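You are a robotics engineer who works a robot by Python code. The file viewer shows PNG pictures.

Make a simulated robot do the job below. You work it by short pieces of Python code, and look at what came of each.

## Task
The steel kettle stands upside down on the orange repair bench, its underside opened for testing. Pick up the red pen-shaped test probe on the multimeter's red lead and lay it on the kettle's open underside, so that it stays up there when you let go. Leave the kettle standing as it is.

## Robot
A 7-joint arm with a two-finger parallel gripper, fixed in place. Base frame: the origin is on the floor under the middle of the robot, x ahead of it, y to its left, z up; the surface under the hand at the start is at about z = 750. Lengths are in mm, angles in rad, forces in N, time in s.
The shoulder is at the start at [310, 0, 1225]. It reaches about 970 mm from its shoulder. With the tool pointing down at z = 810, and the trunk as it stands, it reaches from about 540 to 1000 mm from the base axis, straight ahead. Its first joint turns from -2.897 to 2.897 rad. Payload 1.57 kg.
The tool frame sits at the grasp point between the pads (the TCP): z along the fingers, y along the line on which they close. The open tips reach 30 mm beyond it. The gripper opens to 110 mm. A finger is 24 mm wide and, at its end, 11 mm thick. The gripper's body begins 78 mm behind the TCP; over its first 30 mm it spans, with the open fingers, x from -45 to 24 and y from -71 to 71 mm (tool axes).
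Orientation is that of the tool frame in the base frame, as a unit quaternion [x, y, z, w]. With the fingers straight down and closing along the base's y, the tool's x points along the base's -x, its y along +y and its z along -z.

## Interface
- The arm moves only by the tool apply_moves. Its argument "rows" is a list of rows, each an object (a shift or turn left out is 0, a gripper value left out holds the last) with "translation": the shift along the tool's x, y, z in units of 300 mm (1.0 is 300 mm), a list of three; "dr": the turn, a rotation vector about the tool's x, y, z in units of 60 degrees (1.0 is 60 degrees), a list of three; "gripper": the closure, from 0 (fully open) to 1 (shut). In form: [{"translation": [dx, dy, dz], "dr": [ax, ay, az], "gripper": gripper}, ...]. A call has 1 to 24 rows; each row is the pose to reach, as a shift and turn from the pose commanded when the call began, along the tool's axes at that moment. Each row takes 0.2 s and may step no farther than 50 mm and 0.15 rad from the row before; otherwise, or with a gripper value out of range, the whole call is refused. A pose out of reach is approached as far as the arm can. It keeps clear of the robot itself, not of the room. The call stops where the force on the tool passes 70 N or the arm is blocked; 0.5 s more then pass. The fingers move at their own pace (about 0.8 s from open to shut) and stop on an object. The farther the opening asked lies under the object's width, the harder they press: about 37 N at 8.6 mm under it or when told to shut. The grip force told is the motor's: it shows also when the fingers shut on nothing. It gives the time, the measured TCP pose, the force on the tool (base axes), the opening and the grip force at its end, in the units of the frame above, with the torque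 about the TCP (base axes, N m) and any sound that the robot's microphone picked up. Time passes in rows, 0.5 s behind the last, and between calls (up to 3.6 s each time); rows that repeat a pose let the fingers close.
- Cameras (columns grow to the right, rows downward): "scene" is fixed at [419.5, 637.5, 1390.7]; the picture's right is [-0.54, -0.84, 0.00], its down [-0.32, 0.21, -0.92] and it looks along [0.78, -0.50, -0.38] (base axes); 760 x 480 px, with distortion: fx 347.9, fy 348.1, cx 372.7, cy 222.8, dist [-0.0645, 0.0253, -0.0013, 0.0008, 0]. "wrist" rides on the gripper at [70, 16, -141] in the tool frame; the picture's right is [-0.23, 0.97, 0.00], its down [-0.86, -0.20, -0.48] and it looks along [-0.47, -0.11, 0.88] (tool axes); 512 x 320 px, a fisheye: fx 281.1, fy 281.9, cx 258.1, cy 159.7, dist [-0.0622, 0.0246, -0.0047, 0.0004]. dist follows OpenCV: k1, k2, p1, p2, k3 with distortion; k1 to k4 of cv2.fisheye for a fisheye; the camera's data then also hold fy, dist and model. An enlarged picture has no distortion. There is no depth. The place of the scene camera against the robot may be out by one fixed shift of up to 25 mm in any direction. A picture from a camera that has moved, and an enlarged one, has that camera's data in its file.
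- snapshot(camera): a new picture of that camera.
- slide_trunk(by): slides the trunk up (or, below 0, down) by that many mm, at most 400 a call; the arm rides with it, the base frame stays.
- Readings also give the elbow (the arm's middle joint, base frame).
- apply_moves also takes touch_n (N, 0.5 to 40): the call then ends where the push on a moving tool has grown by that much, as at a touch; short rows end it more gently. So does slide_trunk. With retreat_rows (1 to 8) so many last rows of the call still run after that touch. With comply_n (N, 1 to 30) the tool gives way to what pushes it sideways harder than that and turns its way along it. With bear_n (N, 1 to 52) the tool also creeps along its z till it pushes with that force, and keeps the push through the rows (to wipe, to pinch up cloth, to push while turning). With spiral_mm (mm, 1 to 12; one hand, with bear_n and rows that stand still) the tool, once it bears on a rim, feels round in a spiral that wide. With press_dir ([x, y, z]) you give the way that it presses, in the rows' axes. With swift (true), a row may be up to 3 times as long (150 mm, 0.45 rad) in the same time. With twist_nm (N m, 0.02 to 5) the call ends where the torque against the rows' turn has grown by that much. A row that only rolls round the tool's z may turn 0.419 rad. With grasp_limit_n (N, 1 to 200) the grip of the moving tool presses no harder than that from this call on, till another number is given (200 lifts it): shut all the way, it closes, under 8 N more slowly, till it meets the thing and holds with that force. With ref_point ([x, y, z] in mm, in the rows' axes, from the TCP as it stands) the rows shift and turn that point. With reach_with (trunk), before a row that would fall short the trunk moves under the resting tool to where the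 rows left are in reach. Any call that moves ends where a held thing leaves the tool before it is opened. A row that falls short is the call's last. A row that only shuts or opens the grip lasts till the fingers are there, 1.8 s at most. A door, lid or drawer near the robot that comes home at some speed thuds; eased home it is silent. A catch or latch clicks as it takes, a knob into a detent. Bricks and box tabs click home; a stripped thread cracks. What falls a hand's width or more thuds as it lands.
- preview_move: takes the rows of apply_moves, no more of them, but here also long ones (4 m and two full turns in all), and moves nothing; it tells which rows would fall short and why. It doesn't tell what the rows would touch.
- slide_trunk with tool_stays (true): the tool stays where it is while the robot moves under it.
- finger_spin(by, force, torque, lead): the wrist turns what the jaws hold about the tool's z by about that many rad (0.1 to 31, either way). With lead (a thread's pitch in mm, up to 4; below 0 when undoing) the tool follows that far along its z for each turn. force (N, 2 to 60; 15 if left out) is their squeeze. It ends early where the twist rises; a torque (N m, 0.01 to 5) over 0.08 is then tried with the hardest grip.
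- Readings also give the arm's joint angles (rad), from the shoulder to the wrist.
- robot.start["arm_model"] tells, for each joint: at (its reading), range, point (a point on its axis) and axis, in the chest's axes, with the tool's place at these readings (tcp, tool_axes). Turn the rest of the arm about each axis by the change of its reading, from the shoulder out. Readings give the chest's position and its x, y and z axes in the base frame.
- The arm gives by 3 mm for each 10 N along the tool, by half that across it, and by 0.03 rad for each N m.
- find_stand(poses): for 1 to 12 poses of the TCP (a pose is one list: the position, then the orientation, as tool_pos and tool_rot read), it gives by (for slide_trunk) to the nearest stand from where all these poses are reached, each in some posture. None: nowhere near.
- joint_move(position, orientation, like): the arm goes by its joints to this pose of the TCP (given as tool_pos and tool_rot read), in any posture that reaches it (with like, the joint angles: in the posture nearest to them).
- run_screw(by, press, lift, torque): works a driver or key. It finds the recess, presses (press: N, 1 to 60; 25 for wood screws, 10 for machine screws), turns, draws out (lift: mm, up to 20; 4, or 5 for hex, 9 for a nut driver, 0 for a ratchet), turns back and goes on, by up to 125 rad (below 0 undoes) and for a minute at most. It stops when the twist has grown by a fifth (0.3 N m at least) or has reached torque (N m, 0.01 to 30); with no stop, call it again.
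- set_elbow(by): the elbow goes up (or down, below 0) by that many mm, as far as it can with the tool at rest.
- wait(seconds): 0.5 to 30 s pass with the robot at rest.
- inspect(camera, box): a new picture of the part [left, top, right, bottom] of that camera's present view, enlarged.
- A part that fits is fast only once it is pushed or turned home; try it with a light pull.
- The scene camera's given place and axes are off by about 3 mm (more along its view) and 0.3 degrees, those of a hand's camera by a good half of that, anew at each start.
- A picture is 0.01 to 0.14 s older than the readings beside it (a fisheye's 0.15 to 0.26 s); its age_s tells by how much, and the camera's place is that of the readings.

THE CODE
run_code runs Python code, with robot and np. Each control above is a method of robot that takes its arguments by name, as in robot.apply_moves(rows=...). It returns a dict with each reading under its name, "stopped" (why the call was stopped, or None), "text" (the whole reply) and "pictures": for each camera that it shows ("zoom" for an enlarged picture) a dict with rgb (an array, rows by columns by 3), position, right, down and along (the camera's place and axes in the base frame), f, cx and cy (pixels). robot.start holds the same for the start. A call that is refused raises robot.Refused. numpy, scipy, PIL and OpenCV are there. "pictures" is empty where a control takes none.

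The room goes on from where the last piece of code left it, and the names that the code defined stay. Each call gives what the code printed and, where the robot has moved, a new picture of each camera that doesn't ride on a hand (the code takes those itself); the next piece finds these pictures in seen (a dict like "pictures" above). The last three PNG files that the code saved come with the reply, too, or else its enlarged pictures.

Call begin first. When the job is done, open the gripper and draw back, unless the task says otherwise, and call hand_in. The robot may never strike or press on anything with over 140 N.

Request:
begin()

```text
The code runs in /workdir/runs/start0.
time_s: 0.0
tool_pos: [690.9, -63.4, 1152.2]
tool_rot: [0.0, 1.0, 0.0, 0.001]
ft_force: [0.7, -1.1, 0.2]
torque: [-0.02, 0.02, 0.02]
grip_width: 110.2
finger_force: 0.0
joint angles: [1.075, 1.595, -1.072, 2.11, -1.276, 1.981, -2.039]
elbow: [519.4, -318.4, 1253.4]
trunk travel left (down, up): [-400.0, 210.0]
chest position: [312.1, -1.5, 1224.3]
chest axes: [[1.0, -0.0002, -0.0006], [0.0002, 1.0, 0.0004], [0.0006, -0.0004, 1.0]]
at 0 s; pictures: scene
```

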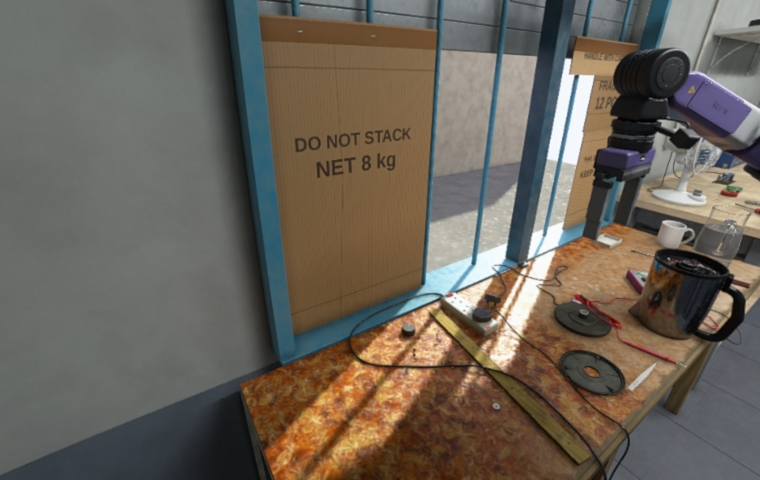

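```python
from PIL import Image
print(robot.start.keys())
print(robot.start['arm_model'])
w=robot.snapshot(camera='wrist')
p=w['pictures']['wrist']
print({k:v for k,v in p.items() if k!='rgb'})
Image.fromarray(p['rgb']).resize((1024,640),Image.LANCZOS).save('w0.png')
z=robot.inspect(camera='scene',box=[540,220,760,420])
p=z['pictures']['zoom']
print({k:v for k,v in p.items() if k!='rgb'},p['rgb'].shape)
Image.fromarray(p['rgb']).save('z0.png')
print(z['text'])
```

```text
dict_keys(['stopped', 'text', 'time_s', 'tool_pos', 'tool_rot', 'ft_force', 'torque', 'grip_width', 'finger_force', 'joint angles', 'elbow', 'trunk travel left (down, up)', 'chest position', 'chest axes', 'pictures', 'arm_model'])
{'at': [1.07477, 1.59453, -1.07181, 2.10993, -1.27653, 1.98043, -2.03854], 'range': [[-2.86234, 2.86234], [-1.46608, 2.16421], [-2.56563, 2.56563], [0.03491, 2.56563], [-2.86234, 2.86234], [-2.00713, 2.00713], [-3.00197, 3.00197]], 'point': [[-0.8, 0.5, 100.9], [-0.7, 0.5, 0.9], [53.7, -100.2, 3.7], [210.0, -318.8, 28.4], [285.2, -250.5, 81.7], [380.4, -62.1, 173.4], [380.5, -62.1, 103.4]], 'axis': [[0.0006, -0.0004, -1.0], [-0.8795, -0.4759, -0.0003], [0.4757, -0.8793, 0.0244], [-0.4313, -0.209, 0.8777], [0.4137, 0.8187, 0.3983], [-0.8924, 0.4512, -0.0007], [0.0006, -0.0003, -1.0]], 'slides': [False, False, False, False, False, False, False], 'tcp': [380.6, -62.1, -69.6], 'tool_axes': [[-1.0, 0.0003, -0.0006], [0.0003, 1.0, -0.0003], [0.0006, -0.0003, -1.0]]}
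{'position': array([ 622.9,  -47.9, 1294.7]), 'right': array([ 2.276e-01,  9.737e-01, -7.000e-04]), 'down': array([ 0.8556, -0.1997,  0.4776]), 'along': array([ 0.465 , -0.1093, -0.8785]), 'f': 281.1, 'cx': 258.1, 'cy': 159.7, 'fy': 281.9, 'dist': array([-0.0622,  0.0246, -0.0047,  0.0004]), 'model': 'fisheye', 'age_s': 0.184}
{'position': array([ 419.5,  637.5, 1390.7]), 'right': array([-0.5392, -0.8422,  0.    ]), 'down': array([-0.3241,  0.2075, -0.923 ]), 'along': array([ 0.7773, -0.4977, -0.3849]), 'f': 799.2, 'cx': -225.4, 'cy': 6.1, 'age_s': 0.088} (479, 760, 3)
2.30 times; it has an f, cx and cy of its own
at 0 s; pictures: w0.png, z0.png
```

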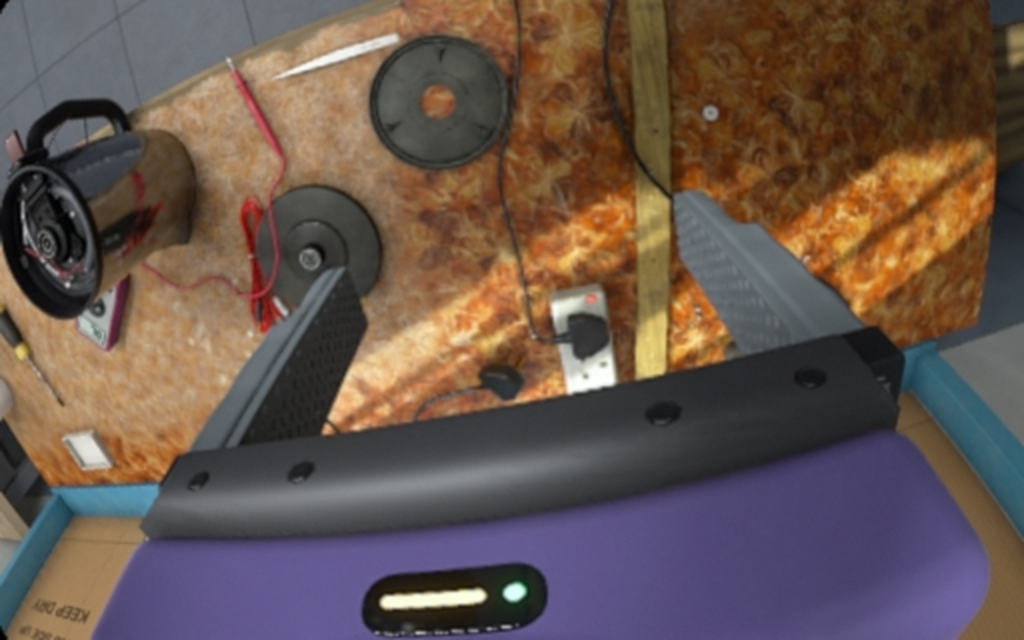

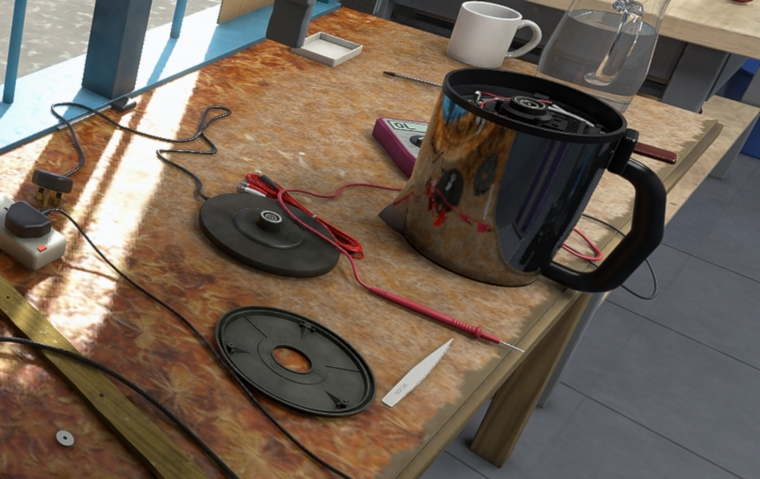

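```python
import cv2
from scipy.spatial.transform import Rotation as Rot
np.set_printoptions(precision=3,suppress=True)
def ray(p,u,v):
    fx=p['f'];fy=p.get('fy',fx)
    K=np.array([[fx,0,p['cx']],[0,fy,p['cy']],[0,0,1.]])
    pt=np.array([[[u,v]]],float)
    if p.get('model')=='fisheye':
        x,y=cv2.fisheye.undistortPoints(pt,K,np.array(p['dist'],float))[0,0]
    elif 'dist' in p and p['dist'] is not None:
        x,y=cv2.undistortPoints(pt,K,np.array(p['dist'],float))[0,0]
    else:
        x,y=(u-p['cx'])/fx,(v-p['cy'])/fy
    d=x*np.array(p['right'])+y*np.array(p['down'])+np.array(p['along'])
    return np.array(p['position'],float),d/np.linalg.norm(d)
def onz(p,u,v,z):
    o,d=ray(p,u,v); return o+d*(z-o[2])/d[2]
def tri(*rays):
    A=np.zeros((3,3));b=np.zeros(3)
    for o,d in rays:
        M=np.eye(3)-np.outer(d,d);A+=M;b+=M@o
    x=np.linalg.solve(A,b)
    return x,[float(np.linalg.norm(np.cross(x-o,d))) for o,d in rays]
def proj(p,X):
    X=np.atleast_2d(np.array(X,float))-np.array(p['position'])
    c=np.stack([X@np.array(p['right']),X@np.array(p['down']),X@np.array(p['along'])],1)
    fx=p['f'];fy=p.get('fy',fx)
    K=np.array([[fx,0,p['cx']],[0,fy,p['cy']],[0,0,1.]])
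    if p.get('model')=='fisheye':
        return cv2.fisheye.projectPoints(c[None],np.zeros(3),np.zeros(3),K,np.array(p['dist'],float))[0][0]
    return cv2.projectPoints(c,np.zeros(3),np.zeros(3),K,np.array(p.get('dist',np.zeros(5)),float))[0][:,0]
W0=w['pictures']['wrist'];Z0=z['pictures']['zoom']
print({k:v for k,v in robot.start['pictures']['scene'].items() if k!='rgb'})
for n,a,b in [('tip',(523,351),(228/2,58/2)),('tail',(374,290),(283/2,158/2)),('base conn',(270,216),(309/2,257/2)),('kettle conn',(528,102),(47/2,241/2)),('washer',(65,438),(711/2,113/2))]:
    print(n,tri(ray(Z0,*a),ray(W0,*b)),onz(Z0,*a,755),onz(W0,*b,755))
Z1=robot.inspect(camera='scene',box=[640,235,750,305])['pictures']['zoom'];Image.fromarray(Z1['rgb']).save('z1.png')
Z2=robot.inspect(camera='scene',box=[570,280,700,380])['pictures']['zoom'];Image.fromarray(Z2['rgb']).save('z2.png')
Z3=robot.inspect(camera='wrist',box=[0,20,200,180])['pictures']['zoom'];Image.fromarray(Z3['rgb']).save('z3.png')
```

```text
{'position': array([ 419.5,  637.5, 1390.7]), 'right': array([-0.539, -0.842,  0.   ]), 'down': array([-0.324,  0.207, -0.923]), 'along': array([ 0.777, -0.498, -0.385]), 'f': 347.9, 'cx': 372.7, 'cy': 222.8, 'fy': 348.1, 'dist': array([-0.065,  0.025, -0.001,  0.001,  0.   ]), 'model': 'radial', 'age_s': 0.088}
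tip (array([ 534.364, -343.389,  745.576]), [6.6421976483145375, 6.642197648314378]) [ 527.047 -333.889  755.   ] [ 542.115 -335.399  755.   ]
tail (array([ 660.868, -314.195,  746.123]), [8.73749837049645, 8.737498370496137]) [ 649.395 -303.986  755.   ] [ 668.495 -307.399  755.   ]
base conn (array([ 772.781, -307.473,  776.539]), [2.724150915644819, 2.724150915644759]) [ 782.23 -340.66  755.  ] [ 781.85  -317.762  755.   ]
kettle conn (array([ 628.177, -487.736,  948.275]), [4.54104108831991, 4.541041088319886]) [ 714.626 -987.146  755.   ] [ 637.325 -727.861  755.   ]
washer (array([723.065, 129.765, 741.724]), [4.961089085517521, 4.961089085517794]) [711.722 140.    755.   ] [725.444 127.006 755.   ]
at 0 s; pictures: z1.png, z2.png, z3.png
```

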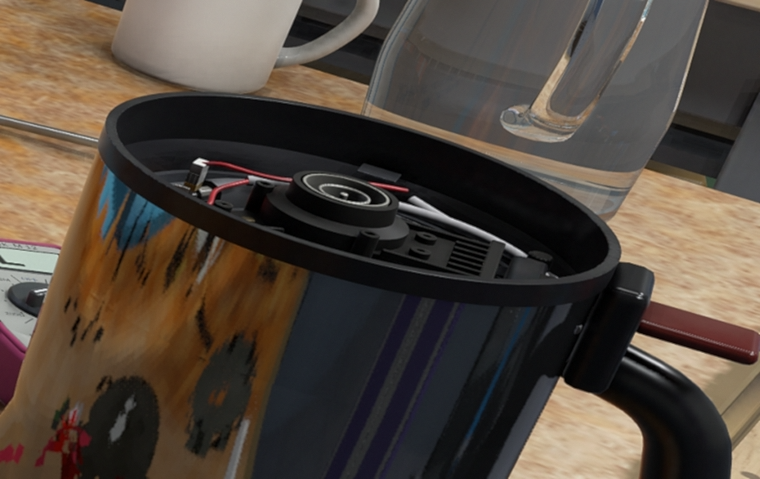

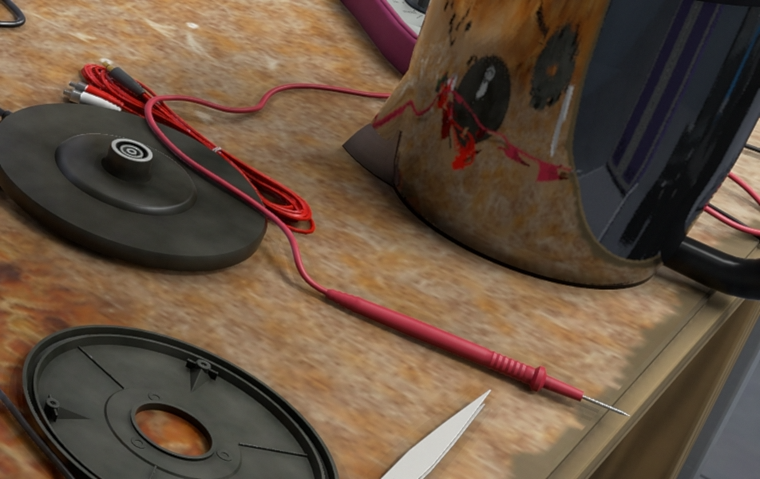

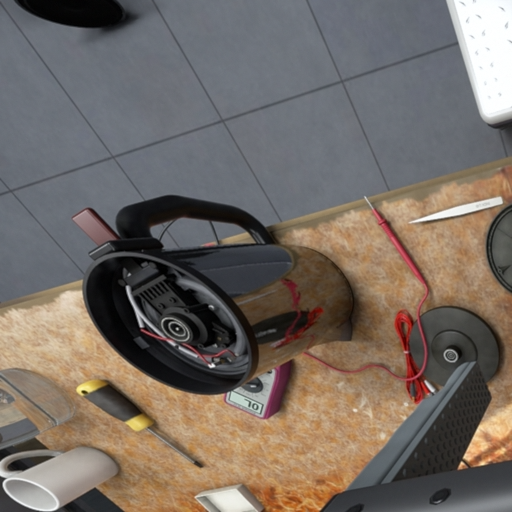

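```python
state={'pos':np.array(robot.start['tool_pos'],float),'R':Rot.from_quat(robot.start['tool_rot'])}
Rdown=Rot.from_quat([0,1,0,0])
def Ryaw(deg): return Rot.from_euler('z',deg,degrees=True)*Rdown
def mkrows(pos,R,step=35,astep=0.1,grip=None,hold=0):
    p0,R0=state['pos'],state['R']
    d=R0.inv().apply(np.array(pos,float)-p0); rv=(R0.inv()*R).as_rotvec()
    n=int(max(1,np.ceil(np.linalg.norm(d)/step),np.ceil(np.linalg.norm(rv)/astep)))
    rows=[]
    for i in list(range(1,n+1))+[n]*hold:
        r={'translation':list(map(float,d*i/n/300)),'dr':list(map(float,rv*i/n/(np.pi/3)))}
        if grip is not None:r['gripper']=grip
        rows.append(r)
    return rows
def rep(r):
    print({k:r.get(k) for k in ['stopped','time_s','tool_pos','tool_rot','ft_force','torque','grip_width','finger_force','joint angles','elbow']})
def go(pos,R=None,step=35,astep=0.1,grip=None,hold=0,quiet=False,**kw):
    R=state['R'] if R is None else R
    rows=mkrows(pos,R,step,astep,grip,hold)
    assert len(rows)<=24,len(rows)
    r=robot.apply_moves(rows=rows,**kw)
    err=np.linalg.norm(np.array(r['tool_pos'])-pos)
    if r['stopped'] or err>4:
        state['pos']=np.array(r['tool_pos'],float);state['R']=Rot.from_quat(r['tool_rot']);print('!!',r['text'])
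    else:
        state['pos']=np.array(pos,float);state['R']=R
        if not quiet: rep(r)
        if 'sound' in r['text'] or 'heard' in r['text']: print(r['text'])
    return r
def snap(name,cam='wrist',s=2):
    p=robot.snapshot(camera=cam)['pictures'][cam]
    im=Image.fromarray(p['rgb']); im.resize((im.width*s,im.height*s),Image.LANCZOS).save(name+'.png'); return p
def zoom(name,box,cam='wrist'):
    p=robot.inspect(camera=cam,box=[int(b) for b in box])['pictures']['zoom']; Image.fromarray(p['rgb']).save(name+'.png'); return p
print(robot.preview_move(rows=mkrows([600,-380,1130],Rdown))['text'])
r=go([600,-380,1130],Rdown)
print(r['text'])
robot.wait(seconds=0.5)
W1=snap('w1')
```

```text
every row is in reach
{'stopped': None, 'time_s': 2.6, 'tool_pos': [600.2, -379.4, 1129.9], 'tool_rot': [0.0, 1.0, 0.003, 0.0], 'ft_force': [0.3, 0.1, -0.6], 'torque': [-0.05, 0.0, 0.0], 'grip_width': 110.2, 'finger_force': 0.1, 'joint angles': [1.728, 1.566, -1.182, 1.838, -1.464, 1.948, -3.011], 'elbow': [286.6, -381.9, 1245.6]}
time_s: 2.6
tool_pos: [600.2, -379.4, 1129.9]
tool_rot: [0.0, 1.0, 0.003, 0.0]
ft_force: [0.3, 0.1, -0.6]
torque: [-0.05, 0.0, 0.0]
grip_width: 110.2
finger_force: 0.1
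joint angles: [1.728, 1.566, -1.182, 1.838, -1.464, 1.948, -3.011]
elbow: [286.6, -381.9, 1245.6]
joints allow a turn about the tool's z of: [4.887, 0.0]
trunk travel left (down, up): [-400.0, 210.0]
chest position: [309.0, -2.4, 1233.5]
chest axes: [[1.0, 0.0, -0.0003], [0.0, 1.0, 0.0009], [0.0003, -0.0009, 1.0]]
at 3 s; pictures: scene, w1.png
```

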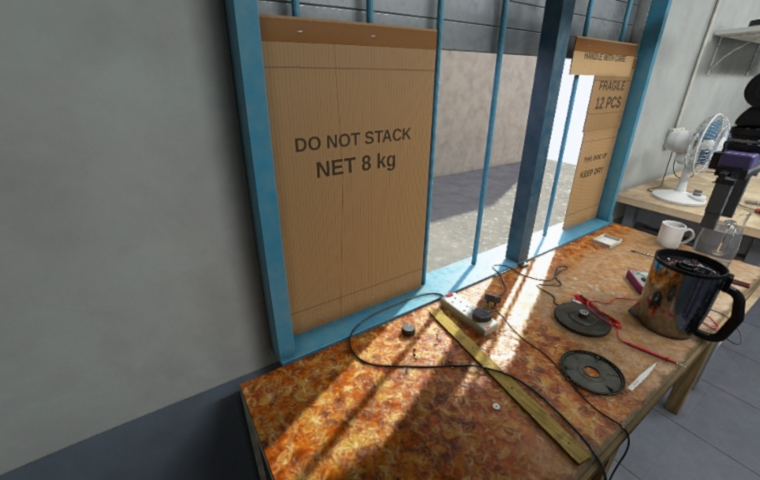

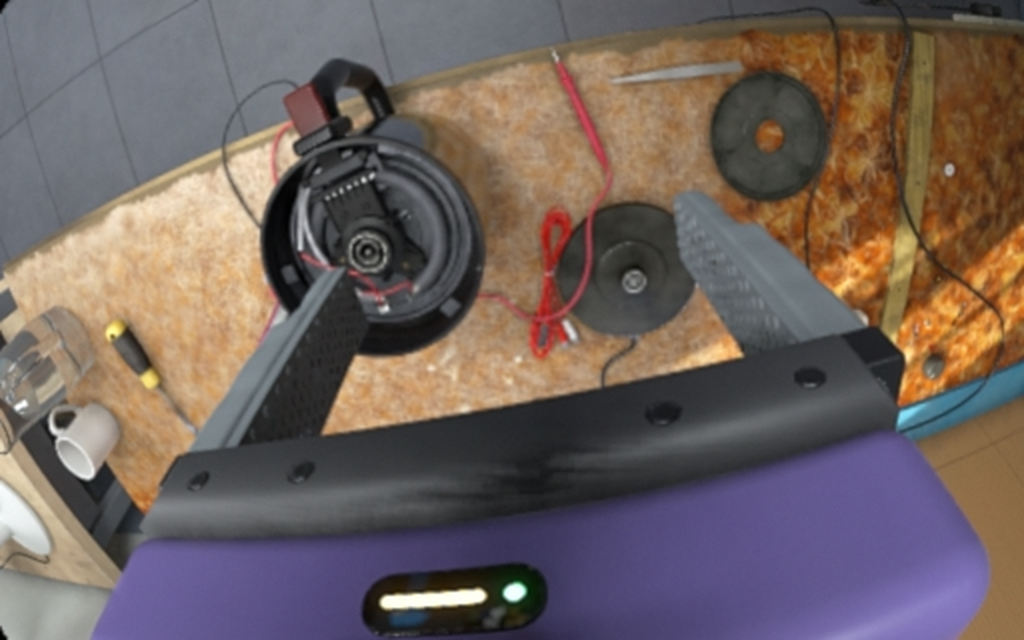

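```python
A1=zoom('a1',[120,30,260,190])
A2=zoom('a2',[230,15,350,135])
A3=zoom('a3',[200,70,360,200])
for A in (A1,A2,A3):print({k:v for k,v in A.items() if k!='rgb'},A['rgb'].shape)
```

```text
{'position': array([ 531.7, -365.3, 1273.7]), 'right': array([ 0.228,  0.974, -0.003]), 'down': array([ 0.856, -0.199,  0.477]), 'along': array([ 0.464, -0.111, -0.879]), 'f': 748.6, 'cx': 478.5, 'cy': 422.1, 'age_s': 0.179} (512, 512, 3)
{'position': array([ 531.7, -365.3, 1273.7]), 'right': array([ 0.228,  0.974, -0.003]), 'down': array([ 0.856, -0.199,  0.477]), 'along': array([ 0.464, -0.111, -0.879]), 'f': 993.5, 'cx': 120.7, 'cy': 599.6, 'age_s': 0.179} (512, 512, 3)
{'position': array([ 531.7, -365.3, 1273.7]), 'right': array([ 0.228,  0.974, -0.003]), 'down': array([ 0.856, -0.199,  0.477]), 'along': array([ 0.464, -0.111, -0.879]), 'f': 826.9, 'cx': 181.1, 'cy': 338.1, 'age_s': 0.179} (512, 512, 3)
at 3 s; pictures: a1.png, a2.png, a3.png
```

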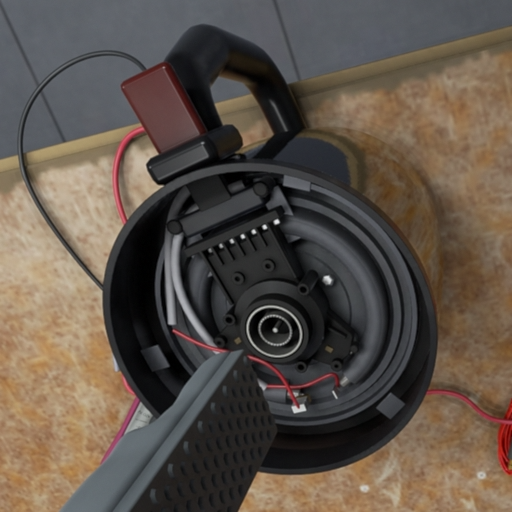

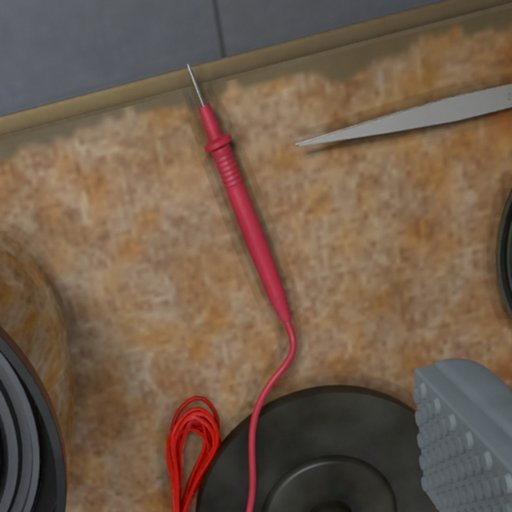

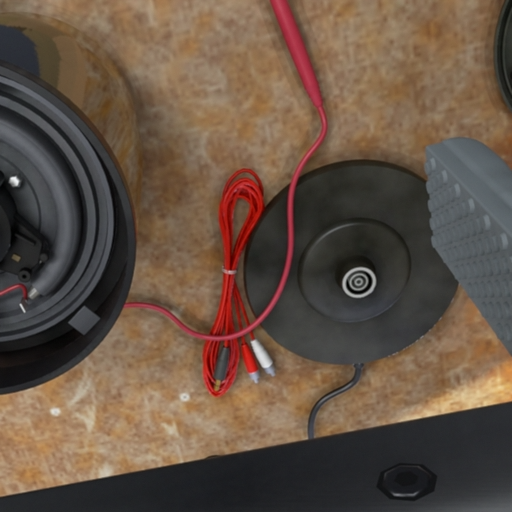

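```python
for n,a,b,B,c,C in [('tip',(365,197),(188,65),A2,(628,414),Z2),('collar',(381,222),(218,144),A2,(539,378),Z2),('tail',(426,286),(288,320),A2,(328,293),Z2),('baseconn',(451,355),(358,282),A3,(132,149),Z2),('kconn',(177,328),(275,329),A1,(345,194),Z1)]:
    print(n,tri(ray(Z3,*a),ray(B,*b)),tri(ray(C,*c),ray(B,*b)))
print(robot.preview_move(rows=mkrows([760,-500,1130],Ryaw(-40)))['text'])
r=go([760,-500,1130],Ryaw(-40))
robot.wait(seconds=0.5)
W2=snap('w2')
```

```text
tip (array([ 541.103, -337.092,  753.452]), [0.679570692068636, 0.6795706920685602]) (array([ 534.067, -337.497,  752.841]), [6.420452004641013, 6.420452004640999])
collar (array([ 575.423, -329.582,  757.125]), [0.5433062392839909, 0.5433062392843307]) (array([ 569.451, -330.049,  752.404]), [6.899380913224853, 6.899380913225005])
tail (array([ 668.761, -309.386,  749.712]), [1.7673786100385458, 1.7673786100385567]) (array([ 660.014, -309.717,  751.406]), [6.359570466443057, 6.359570466443083])
baseconn (array([ 777.731, -304.915,  778.897]), [0.809460085485334, 0.8094600854849808]) (array([ 772.327, -305.753,  780.516]), [4.891863600271345, 4.891863600271417])
kconn (array([ 633.947, -487.003,  947.869]), [0.6428348372647741, 0.6428348372647198]) (array([ 627.584, -485.861,  951.017]), [5.745574879765022, 5.745574879765221])
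every row is in reach
{'stopped': None, 'time_s': 5.7, 'tool_pos': [761.1, -498.0, 1130.3], 'tool_rot': [0.34, 0.94, -0.001, -0.001], 'ft_force': [0.0, 1.0, -1.0], 'torque': [0.02, -0.03, 0.03], 'grip_width': 110.2, 'finger_force': 0.1, 'joint angles': [1.246, 1.766, -1.489, 0.862, -1.477, 1.763, -2.813], 'elbow': [463.7, -345.0, 1308.8]}
at 6 s; pictures: scene, w2.png
```

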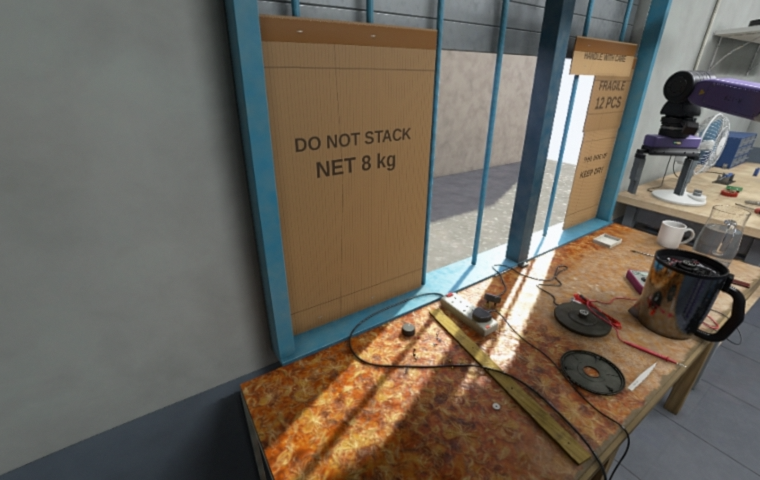

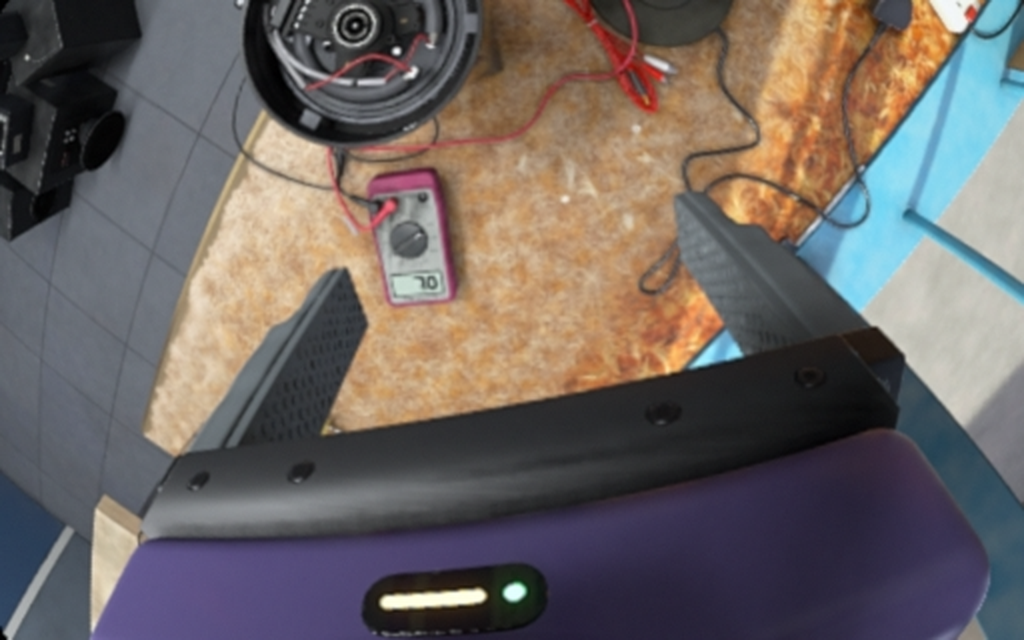

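```python
B1=zoom('b1',[105,0,265,160])
B2=zoom('b2',[190,0,350,110])
r=go([690,-530,1110],Ryaw(-40))
robot.wait(seconds=0.5)
W3=snap('w3')
```

```text
{'stopped': None, 'time_s': 7.3, 'tool_pos': [689.9, -530.0, 1113.3], 'tool_rot': [0.344, 0.939, -0.001, -0.002], 'ft_force': [1.4, -1.5, 0.5], 'torque': [0.0, -0.01, 0.0], 'grip_width': 110.2, 'finger_force': 0.0, 'joint angles': [1.443, 1.738, -1.48, 1.045, -1.473, 1.737, -2.824], 'elbow': [394.6, -368.9, 1296.0]}
at 8 s; pictures: scene, b1.png, b2.png, w3.png
```

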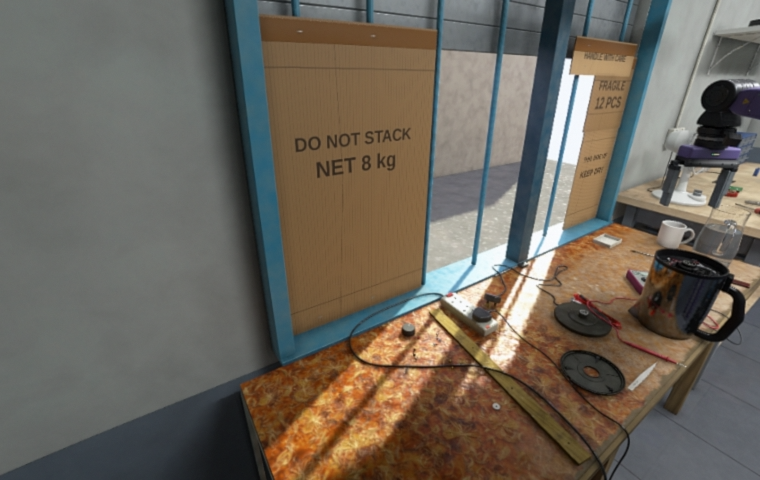

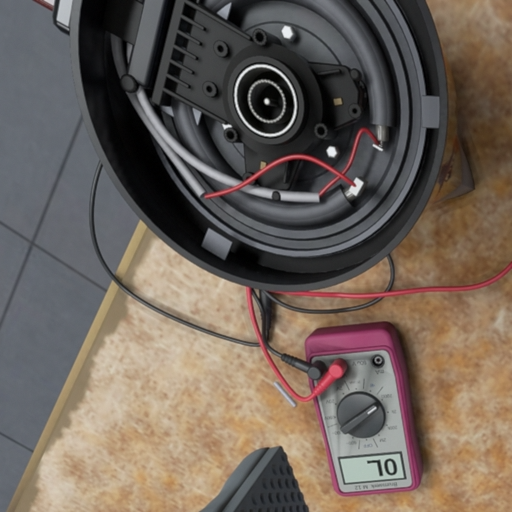

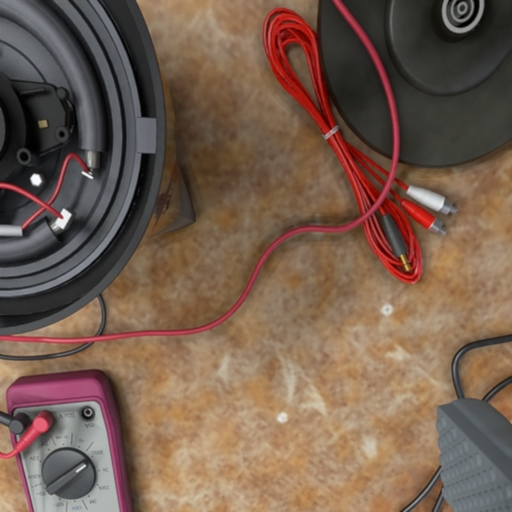

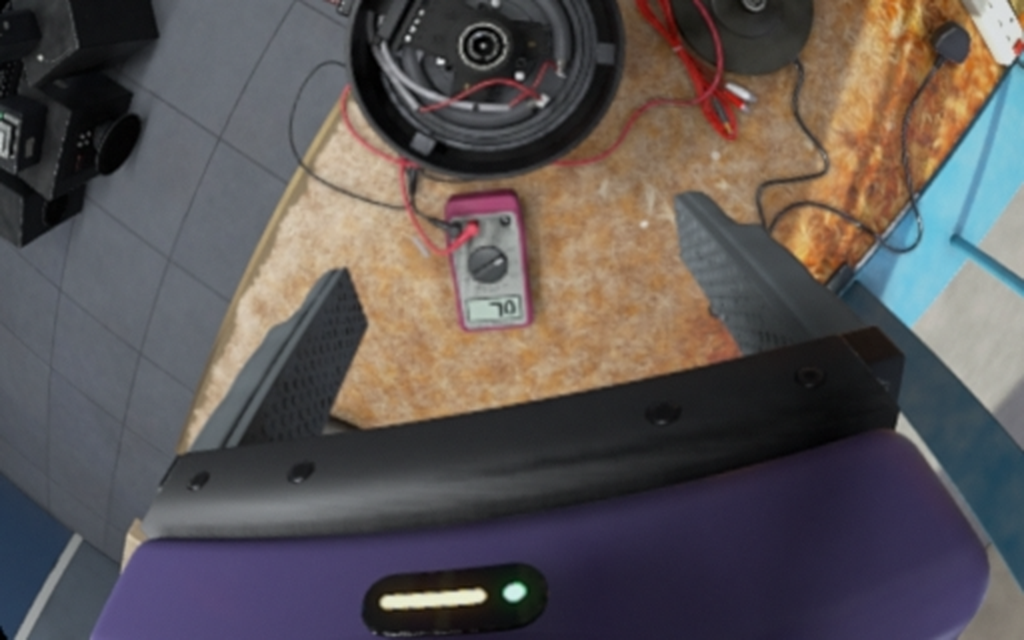

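```python
from scipy.optimize import least_squares
obs=[(A1,q) for q in [(104,295),(120,235),(160,190),(300,168),(370,205),(420,275),(437,350),(420,410),(370,455),(300,474)]]+[(B1,q) for q in [(70,30),(85,120),(130,205),(200,267),(290,291),(370,263),(425,200),(447,115),(440,40)]]
def f(x): return [np.hypot(*(onz(p,*q,x[2])[:2]-x[:2]))-x[3] for p,q in obs]
s=least_squares(f,[630,-488,950,70]);print(s.x,s.fun)
print('conn',tri(ray(A1,275,329),ray(B1,267,101),ray(Z3,177,328)))
print('lead')
for q in [(335,0),(375,55),(395,130),(385,195),(345,228),(290,235),(255,275),(215,323),(120,335),(0,338)]: print(onz(B2,*q,752))
for q in [(400,162),(360,140),(345,100),(410,215),(440,250),(470,228)]: print(onz(W3,q[0]/2,q[1]/2,752))
r=go([630,-490,1060],Ryaw(-40))
robot.wait(seconds=0.5)
W4=snap('w4')
C1=zoom('c1',[150,0,350,200])
```

```text
[ 634.873 -485.414  955.097   74.703] [ 1.299  0.896  0.643  0.825  0.144 -2.077 -0.786  0.558  0.084  0.512
 -0.522 -1.106 -0.83  -0.204 -0.137 -1.193 -0.25   0.76   1.383]
conn (array([ 634.271, -485.981,  948.319]), [1.0571416827608977, 1.3481391078836107, 0.9100160185695889])
lead
[ 722.066 -335.035  752.   ]
[ 757.046 -340.482  752.   ]
[ 791.606 -360.706  752.   ]
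[ 810.389 -389.685  752.   ]
[ 802.845 -418.345  752.   ]
[ 777.636 -442.119  752.   ]
[ 774.448 -473.883  752.   ]
[ 771.486 -513.261  752.   ]
[ 724.948 -557.585  752.   ]
[ 661.216 -607.521  752.   ]
[ 625.094 -625.948  752.   ]
[ 581.434 -629.391  752.   ]
[ 548.175 -605.038  752.   ]
[ 661.37  -664.006  752.   ]
[ 704.691 -676.883  752.   ]
[ 715.402 -641.375  752.   ]
{'stopped': None, 'time_s': 8.9, 'tool_pos': [630.4, -487.8, 1063.0], 'tool_rot': [0.343, 0.939, -0.003, -0.001], 'ft_force': [1.6, -0.3, -0.6], 'torque': [0.03, -0.02, 0.02], 'grip_width': 110.2, 'finger_force': 0.0, 'joint angles': [1.676, 1.67, -1.487, 1.466, -1.485, 1.665, -2.641], 'elbow': [307.4, -380.6, 1270.7]}
at 9 s; pictures: scene, w4.png, c1.png
```

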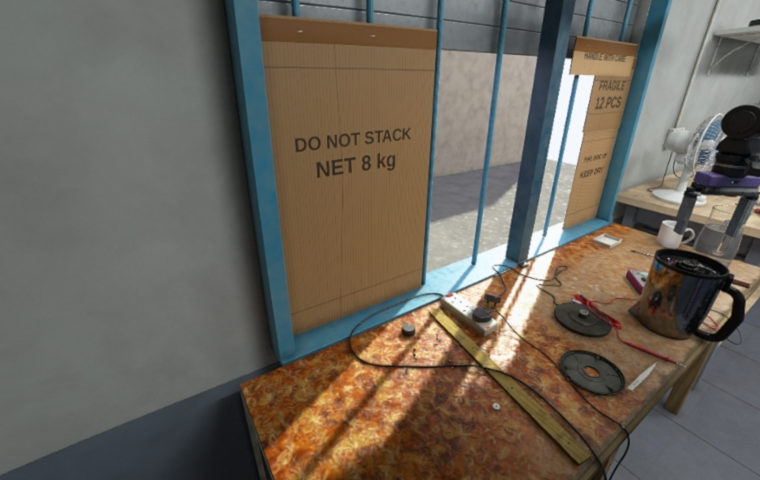

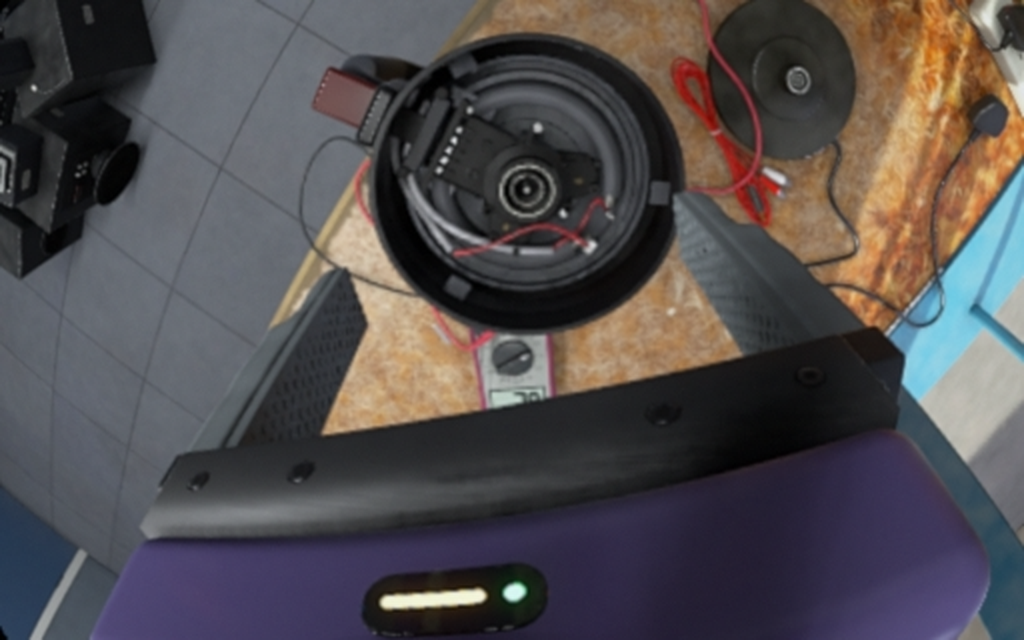

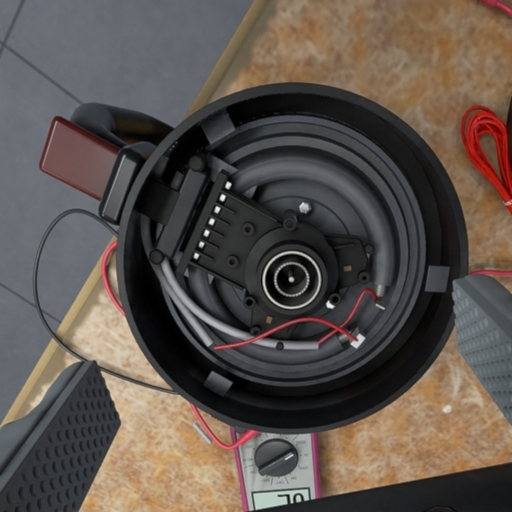

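```python
F={'bolt':((305,207),(328,281),(289,33)),'tab':((437,279),(391,406),(431,111)),'term':((358,339),(298,407),(355,187)),'conn':((291,279),(275,329),(267,101)),
'tab2':((219,384),(155,358),(217,243)),'redwire end':((215,348),(174,331),(205,196)),'screw':((248,229),(268,265),(221,48)),'screw2':((233,261),(239,278),(210,89)),'post':((290,222),(303,289),(259,37)),'knob':((156,256),(174,227),(129,83)),'gold':((347,268),(329,349),(338,101))}
for n,(a,b,c) in F.items(): print(n,tri(ray(C1,*a),ray(A1,*b),ray(B1,*c)))
obs2=obs+[(C1,q) for q in [(290,83),(380,104),(445,170),(468,255),(430,375),(370,418),(300,432),(210,412),(140,345),(117,260),(190,116),(240,90)]]
def f(x): return [np.hypot(*(onz(p,*q,x[2])[:2]-x[:2]))-x[3] for p,q in obs2]
s=least_squares(f,[630,-488,950,70]);print(s.x,s.fun)
# rectified top view of the kettle at z=945
def ortho(p,cx,cy,z,half,name,n=800,marks=()):
    xs=np.linspace(cx+half,cx-half,n);ys=np.linspace(cy+half,cy-half,n)
    X,Y=np.meshgrid(xs,ys,indexing='ij')
    uv=proj(p,np.stack([X.ravel(),Y.ravel(),np.full(n*n,z)],1)).reshape(n,n,2).astype(np.float32)
    im=cv2.remap(p['rgb'],uv[...,0],uv[...,1],cv2.INTER_CUBIC)
    im=(255*(im/255.)**0.7).astype(np.uint8)
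    st=20 if half<150 else 50
    for x in range(int(np.ceil((cx-half)/st)*st),int(cx+half),st):
        r_=int((cx+half-x)/(2*half)*(n-1));cv2.line(im,(0,r_),(12,r_),(0,255,0),1);cv2.putText(im,str(x),(14,r_+4),0,0.4,(0,255,0),1)
    for y in range(int(np.ceil((cy-half)/st)*st),int(cy+half),st):
        c_=int((cy+half-y)/(2*half)*(n-1));cv2.line(im,(c_,0),(c_,12),(0,255,0),1);cv2.putText(im,str(y),(c_-18,24),0,0.4,(0,255,0),1)
    for m in marks: cv2.circle(im,(int((cy+half-m[1])/(2*half)*(n-1)),int((cx+half-m[0])/(2*half)*(n-1))),3,(0,255,255),-1)
    Image.fromarray(im).save(name+'.png')
ortho(C1,635,-486,940,100,'o1')
ortho(W2,720,-480,752,250,'o2')
ortho(W1,650,-380,752,200,'o3')
```

```text
bolt (array([ 624.053, -460.597,  924.79 ]), [1.6452830825256959, 1.6781499839944254, 0.9208415184217976])
tab (array([ 690.159, -447.703,  936.913]), [1.2497200588085624, 1.1472347366810687, 0.503378910005536])
term (array([ 679.349, -492.186,  938.867]), [1.9850631352552377, 1.8637580549741404, 0.6028450783472304])
conn (array([ 634.416, -485.533,  947.954]), [1.2205763126963982, 1.603337800783672, 0.8490922734638637])
tab2 (array([ 639.345, -552.444,  936.075]), [1.2129219180623463, 1.8263032727060577, 0.7668243200115207])
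redwire end (array([ 626.977, -536.151,  939.272]), [1.3266826341314557, 1.5245478814523248, 0.644366703223476])
screw (array([ 607.543, -481.412,  937.624]), [1.2434965623896854, 1.6525763638387345, 0.8607404782625894])
screw2 (array([ 610.234, -497.115,  937.222]), [1.3413955507435966, 1.3855078785142603, 0.552031424522225])
post (array([ 620.18 , -467.709,  943.509]), [1.8301739363123222, 1.7042032537363712, 0.7680697995534705])
knob (array([ 581.435, -516.028,  937.39 ]), [1.5114310417187136, 1.8682978967941424, 0.9911205246219624])
gold (array([ 655.048, -469.171,  932.478]), [1.3652143202492937, 1.58048950583372, 0.881425620589677])
[ 634.533 -484.503  955.657   74.697] [ 1.72   1.099  0.591  0.228 -0.632 -2.915 -1.519  0.042 -0.104  0.68
 -0.847 -1.032 -0.359  0.553  0.698 -0.552  0.014  0.601  0.906  0.641
  0.837  0.012 -0.476  1.875  0.379 -1.911 -1.75  -0.79   0.019  0.868
  1.124]
at 9 s; pictures: o1.png, o2.png, o3.png
```

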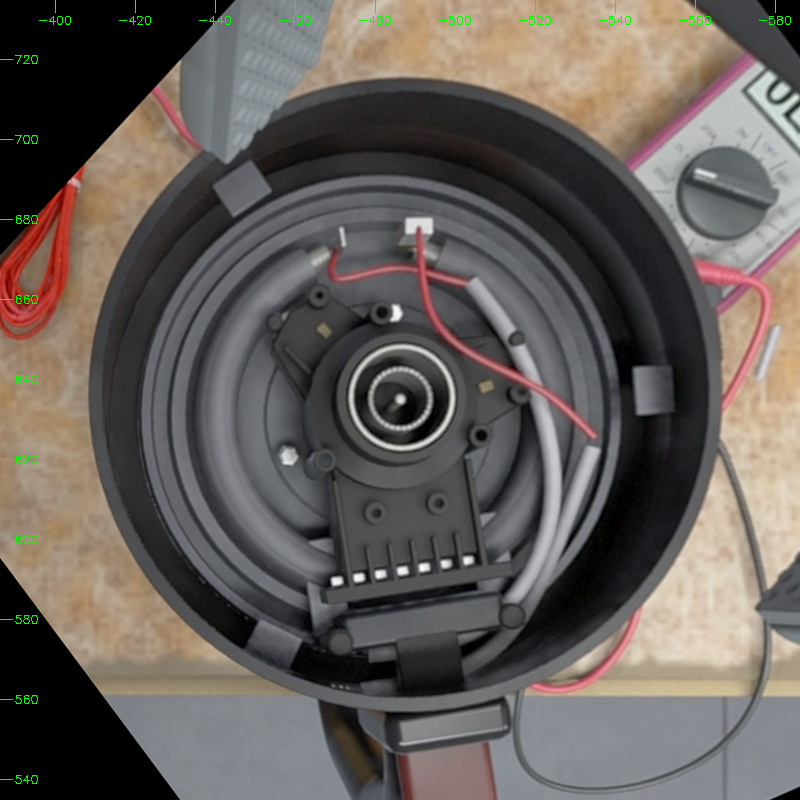

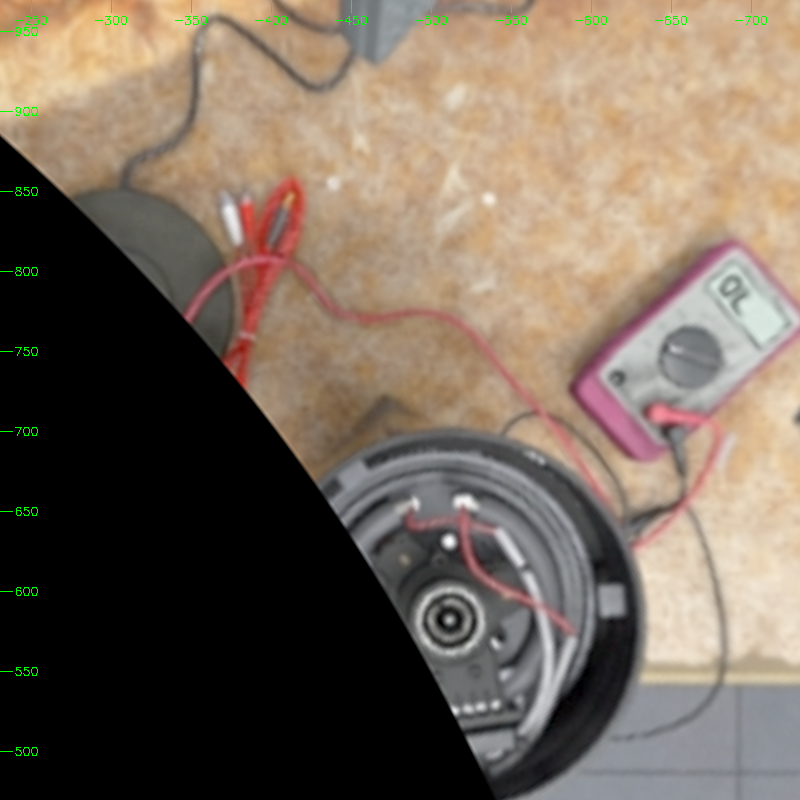

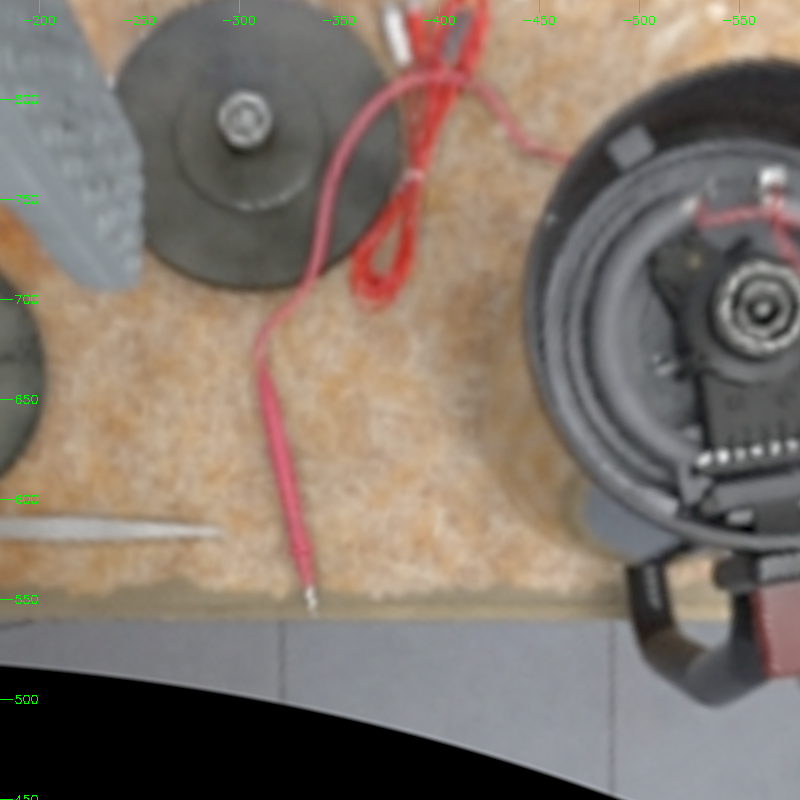

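```python
r=go([617,-320,1060],Ryaw(-20))
def prev(poses):
    p0,R0=state['pos'],state['R'];rows=[]
    for pos,R in poses:
        d=R0.inv().apply(np.array(pos,float)-p0); rv=(R0.inv()*R).as_rotvec()
        rows.append({'translation':list(map(float,d/300)),'dr':list(map(float,rv/(np.pi/3)))})
    print(robot.preview_move(rows=rows)['text'])
prev([([617,-320,1060],Ryaw(12)),([617,-320,900],Ryaw(12)),([617,-320,782],Ryaw(12)),([617,-320,1030],Ryaw(12)),([635,-450,1030],Ryaw(12)),([635,-450,975],Ryaw(12))])
prev([([617,-320,1060],Ryaw(-90)),([617,-320,1060],Ryaw(-168)),([617,-320,900],Ryaw(-168)),([617,-320,782],Ryaw(-168)),([617,-320,1030],Ryaw(-168)),([635,-450,1030],Ryaw(-168)),([635,-450,975],Ryaw(-168))])
G1=zoom('g1',[640,60,760,260],'scene')
```

```text
{'stopped': None, 'time_s': 11.3, 'tool_pos': [616.4, -319.6, 1063.1], 'tool_rot': [0.176, 0.984, 0.001, 0.001], 'ft_force': [-0.6, 0.5, 0.2], 'torque': [0.01, -0.03, -0.03], 'grip_width': 110.2, 'finger_force': 0.1, 'joint angles': [1.742, 1.672, -1.433, 2.023, -1.419, 1.648, -2.496], 'elbow': [280.0, -378.2, 1275.3]}
would fall short: row 2, 3, 4, 5, 6 (row 2: joint 7 at its end (1 is at the shoulder); short by 153.0 mm and 0.035 rad; another posture of the arm reaches the last pose; with reach_with the robot looks for a place from which the rows are in reach)
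every row is in reach
at 11 s; pictures: scene, g1.png
```

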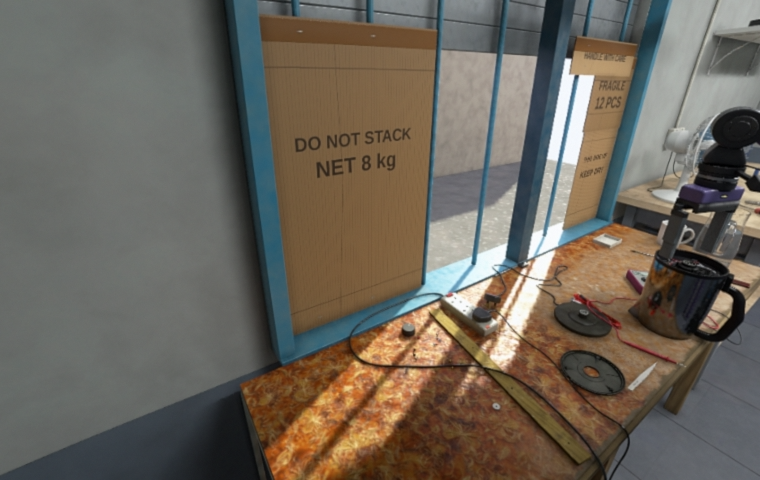

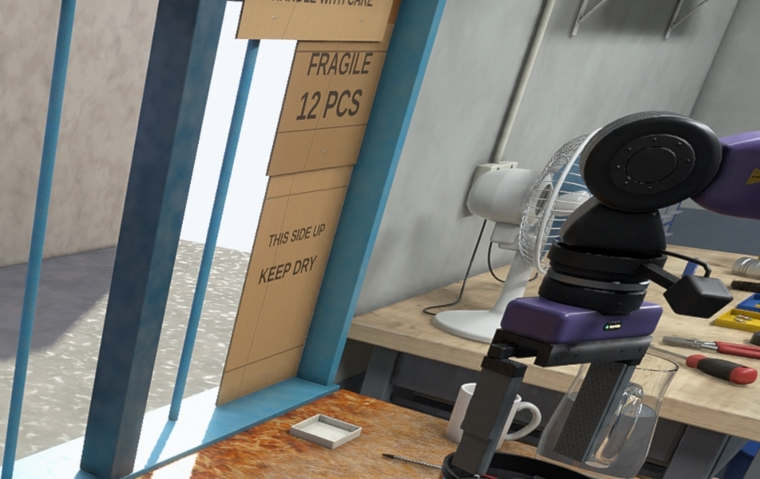

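```python
r=go([617,-320,1060],Ryaw(-168),astep=0.13)
r=go([617,-305,960],Ryaw(-168),grip=0.68,step=25,hold=2)
robot.wait(seconds=0.5)
W5=snap('w5')
D1=zoom('d1',[180,20,380,220])
G2=zoom('g2',[640,150,760,330],'scene')
```

```text
{'stopped': None, 'time_s': 15.7, 'tool_pos': [616.2, -320.0, 1060.8], 'tool_rot': [0.995, 0.104, -0.001, -0.002], 'ft_force': [-0.1, 0.4, -0.1], 'torque': [0.0, 0.0, 0.02], 'grip_width': 110.2, 'finger_force': 0.0, 'joint angles': [1.751, 1.834, -1.567, 2.021, -1.328, 1.463, 0.047], 'elbow': [280.6, -369.8, 1334.4]}
{'stopped': None, 'time_s': 17.2, 'tool_pos': [616.4, -304.2, 961.7], 'tool_rot': [0.994, 0.105, -0.002, -0.003], 'ft_force': [-0.5, -0.4, 0.1], 'torque': [0.01, 0.02, 0.03], 'grip_width': 35.6, 'finger_force': 0.0, 'joint angles': [1.71, 1.709, -1.752, 2.072, -1.529, 1.347, 0.134], 'elbow': [293.4, -377.4, 1280.1]}
at 18 s; pictures: scene, w5.png, d1.png, g2.png
```

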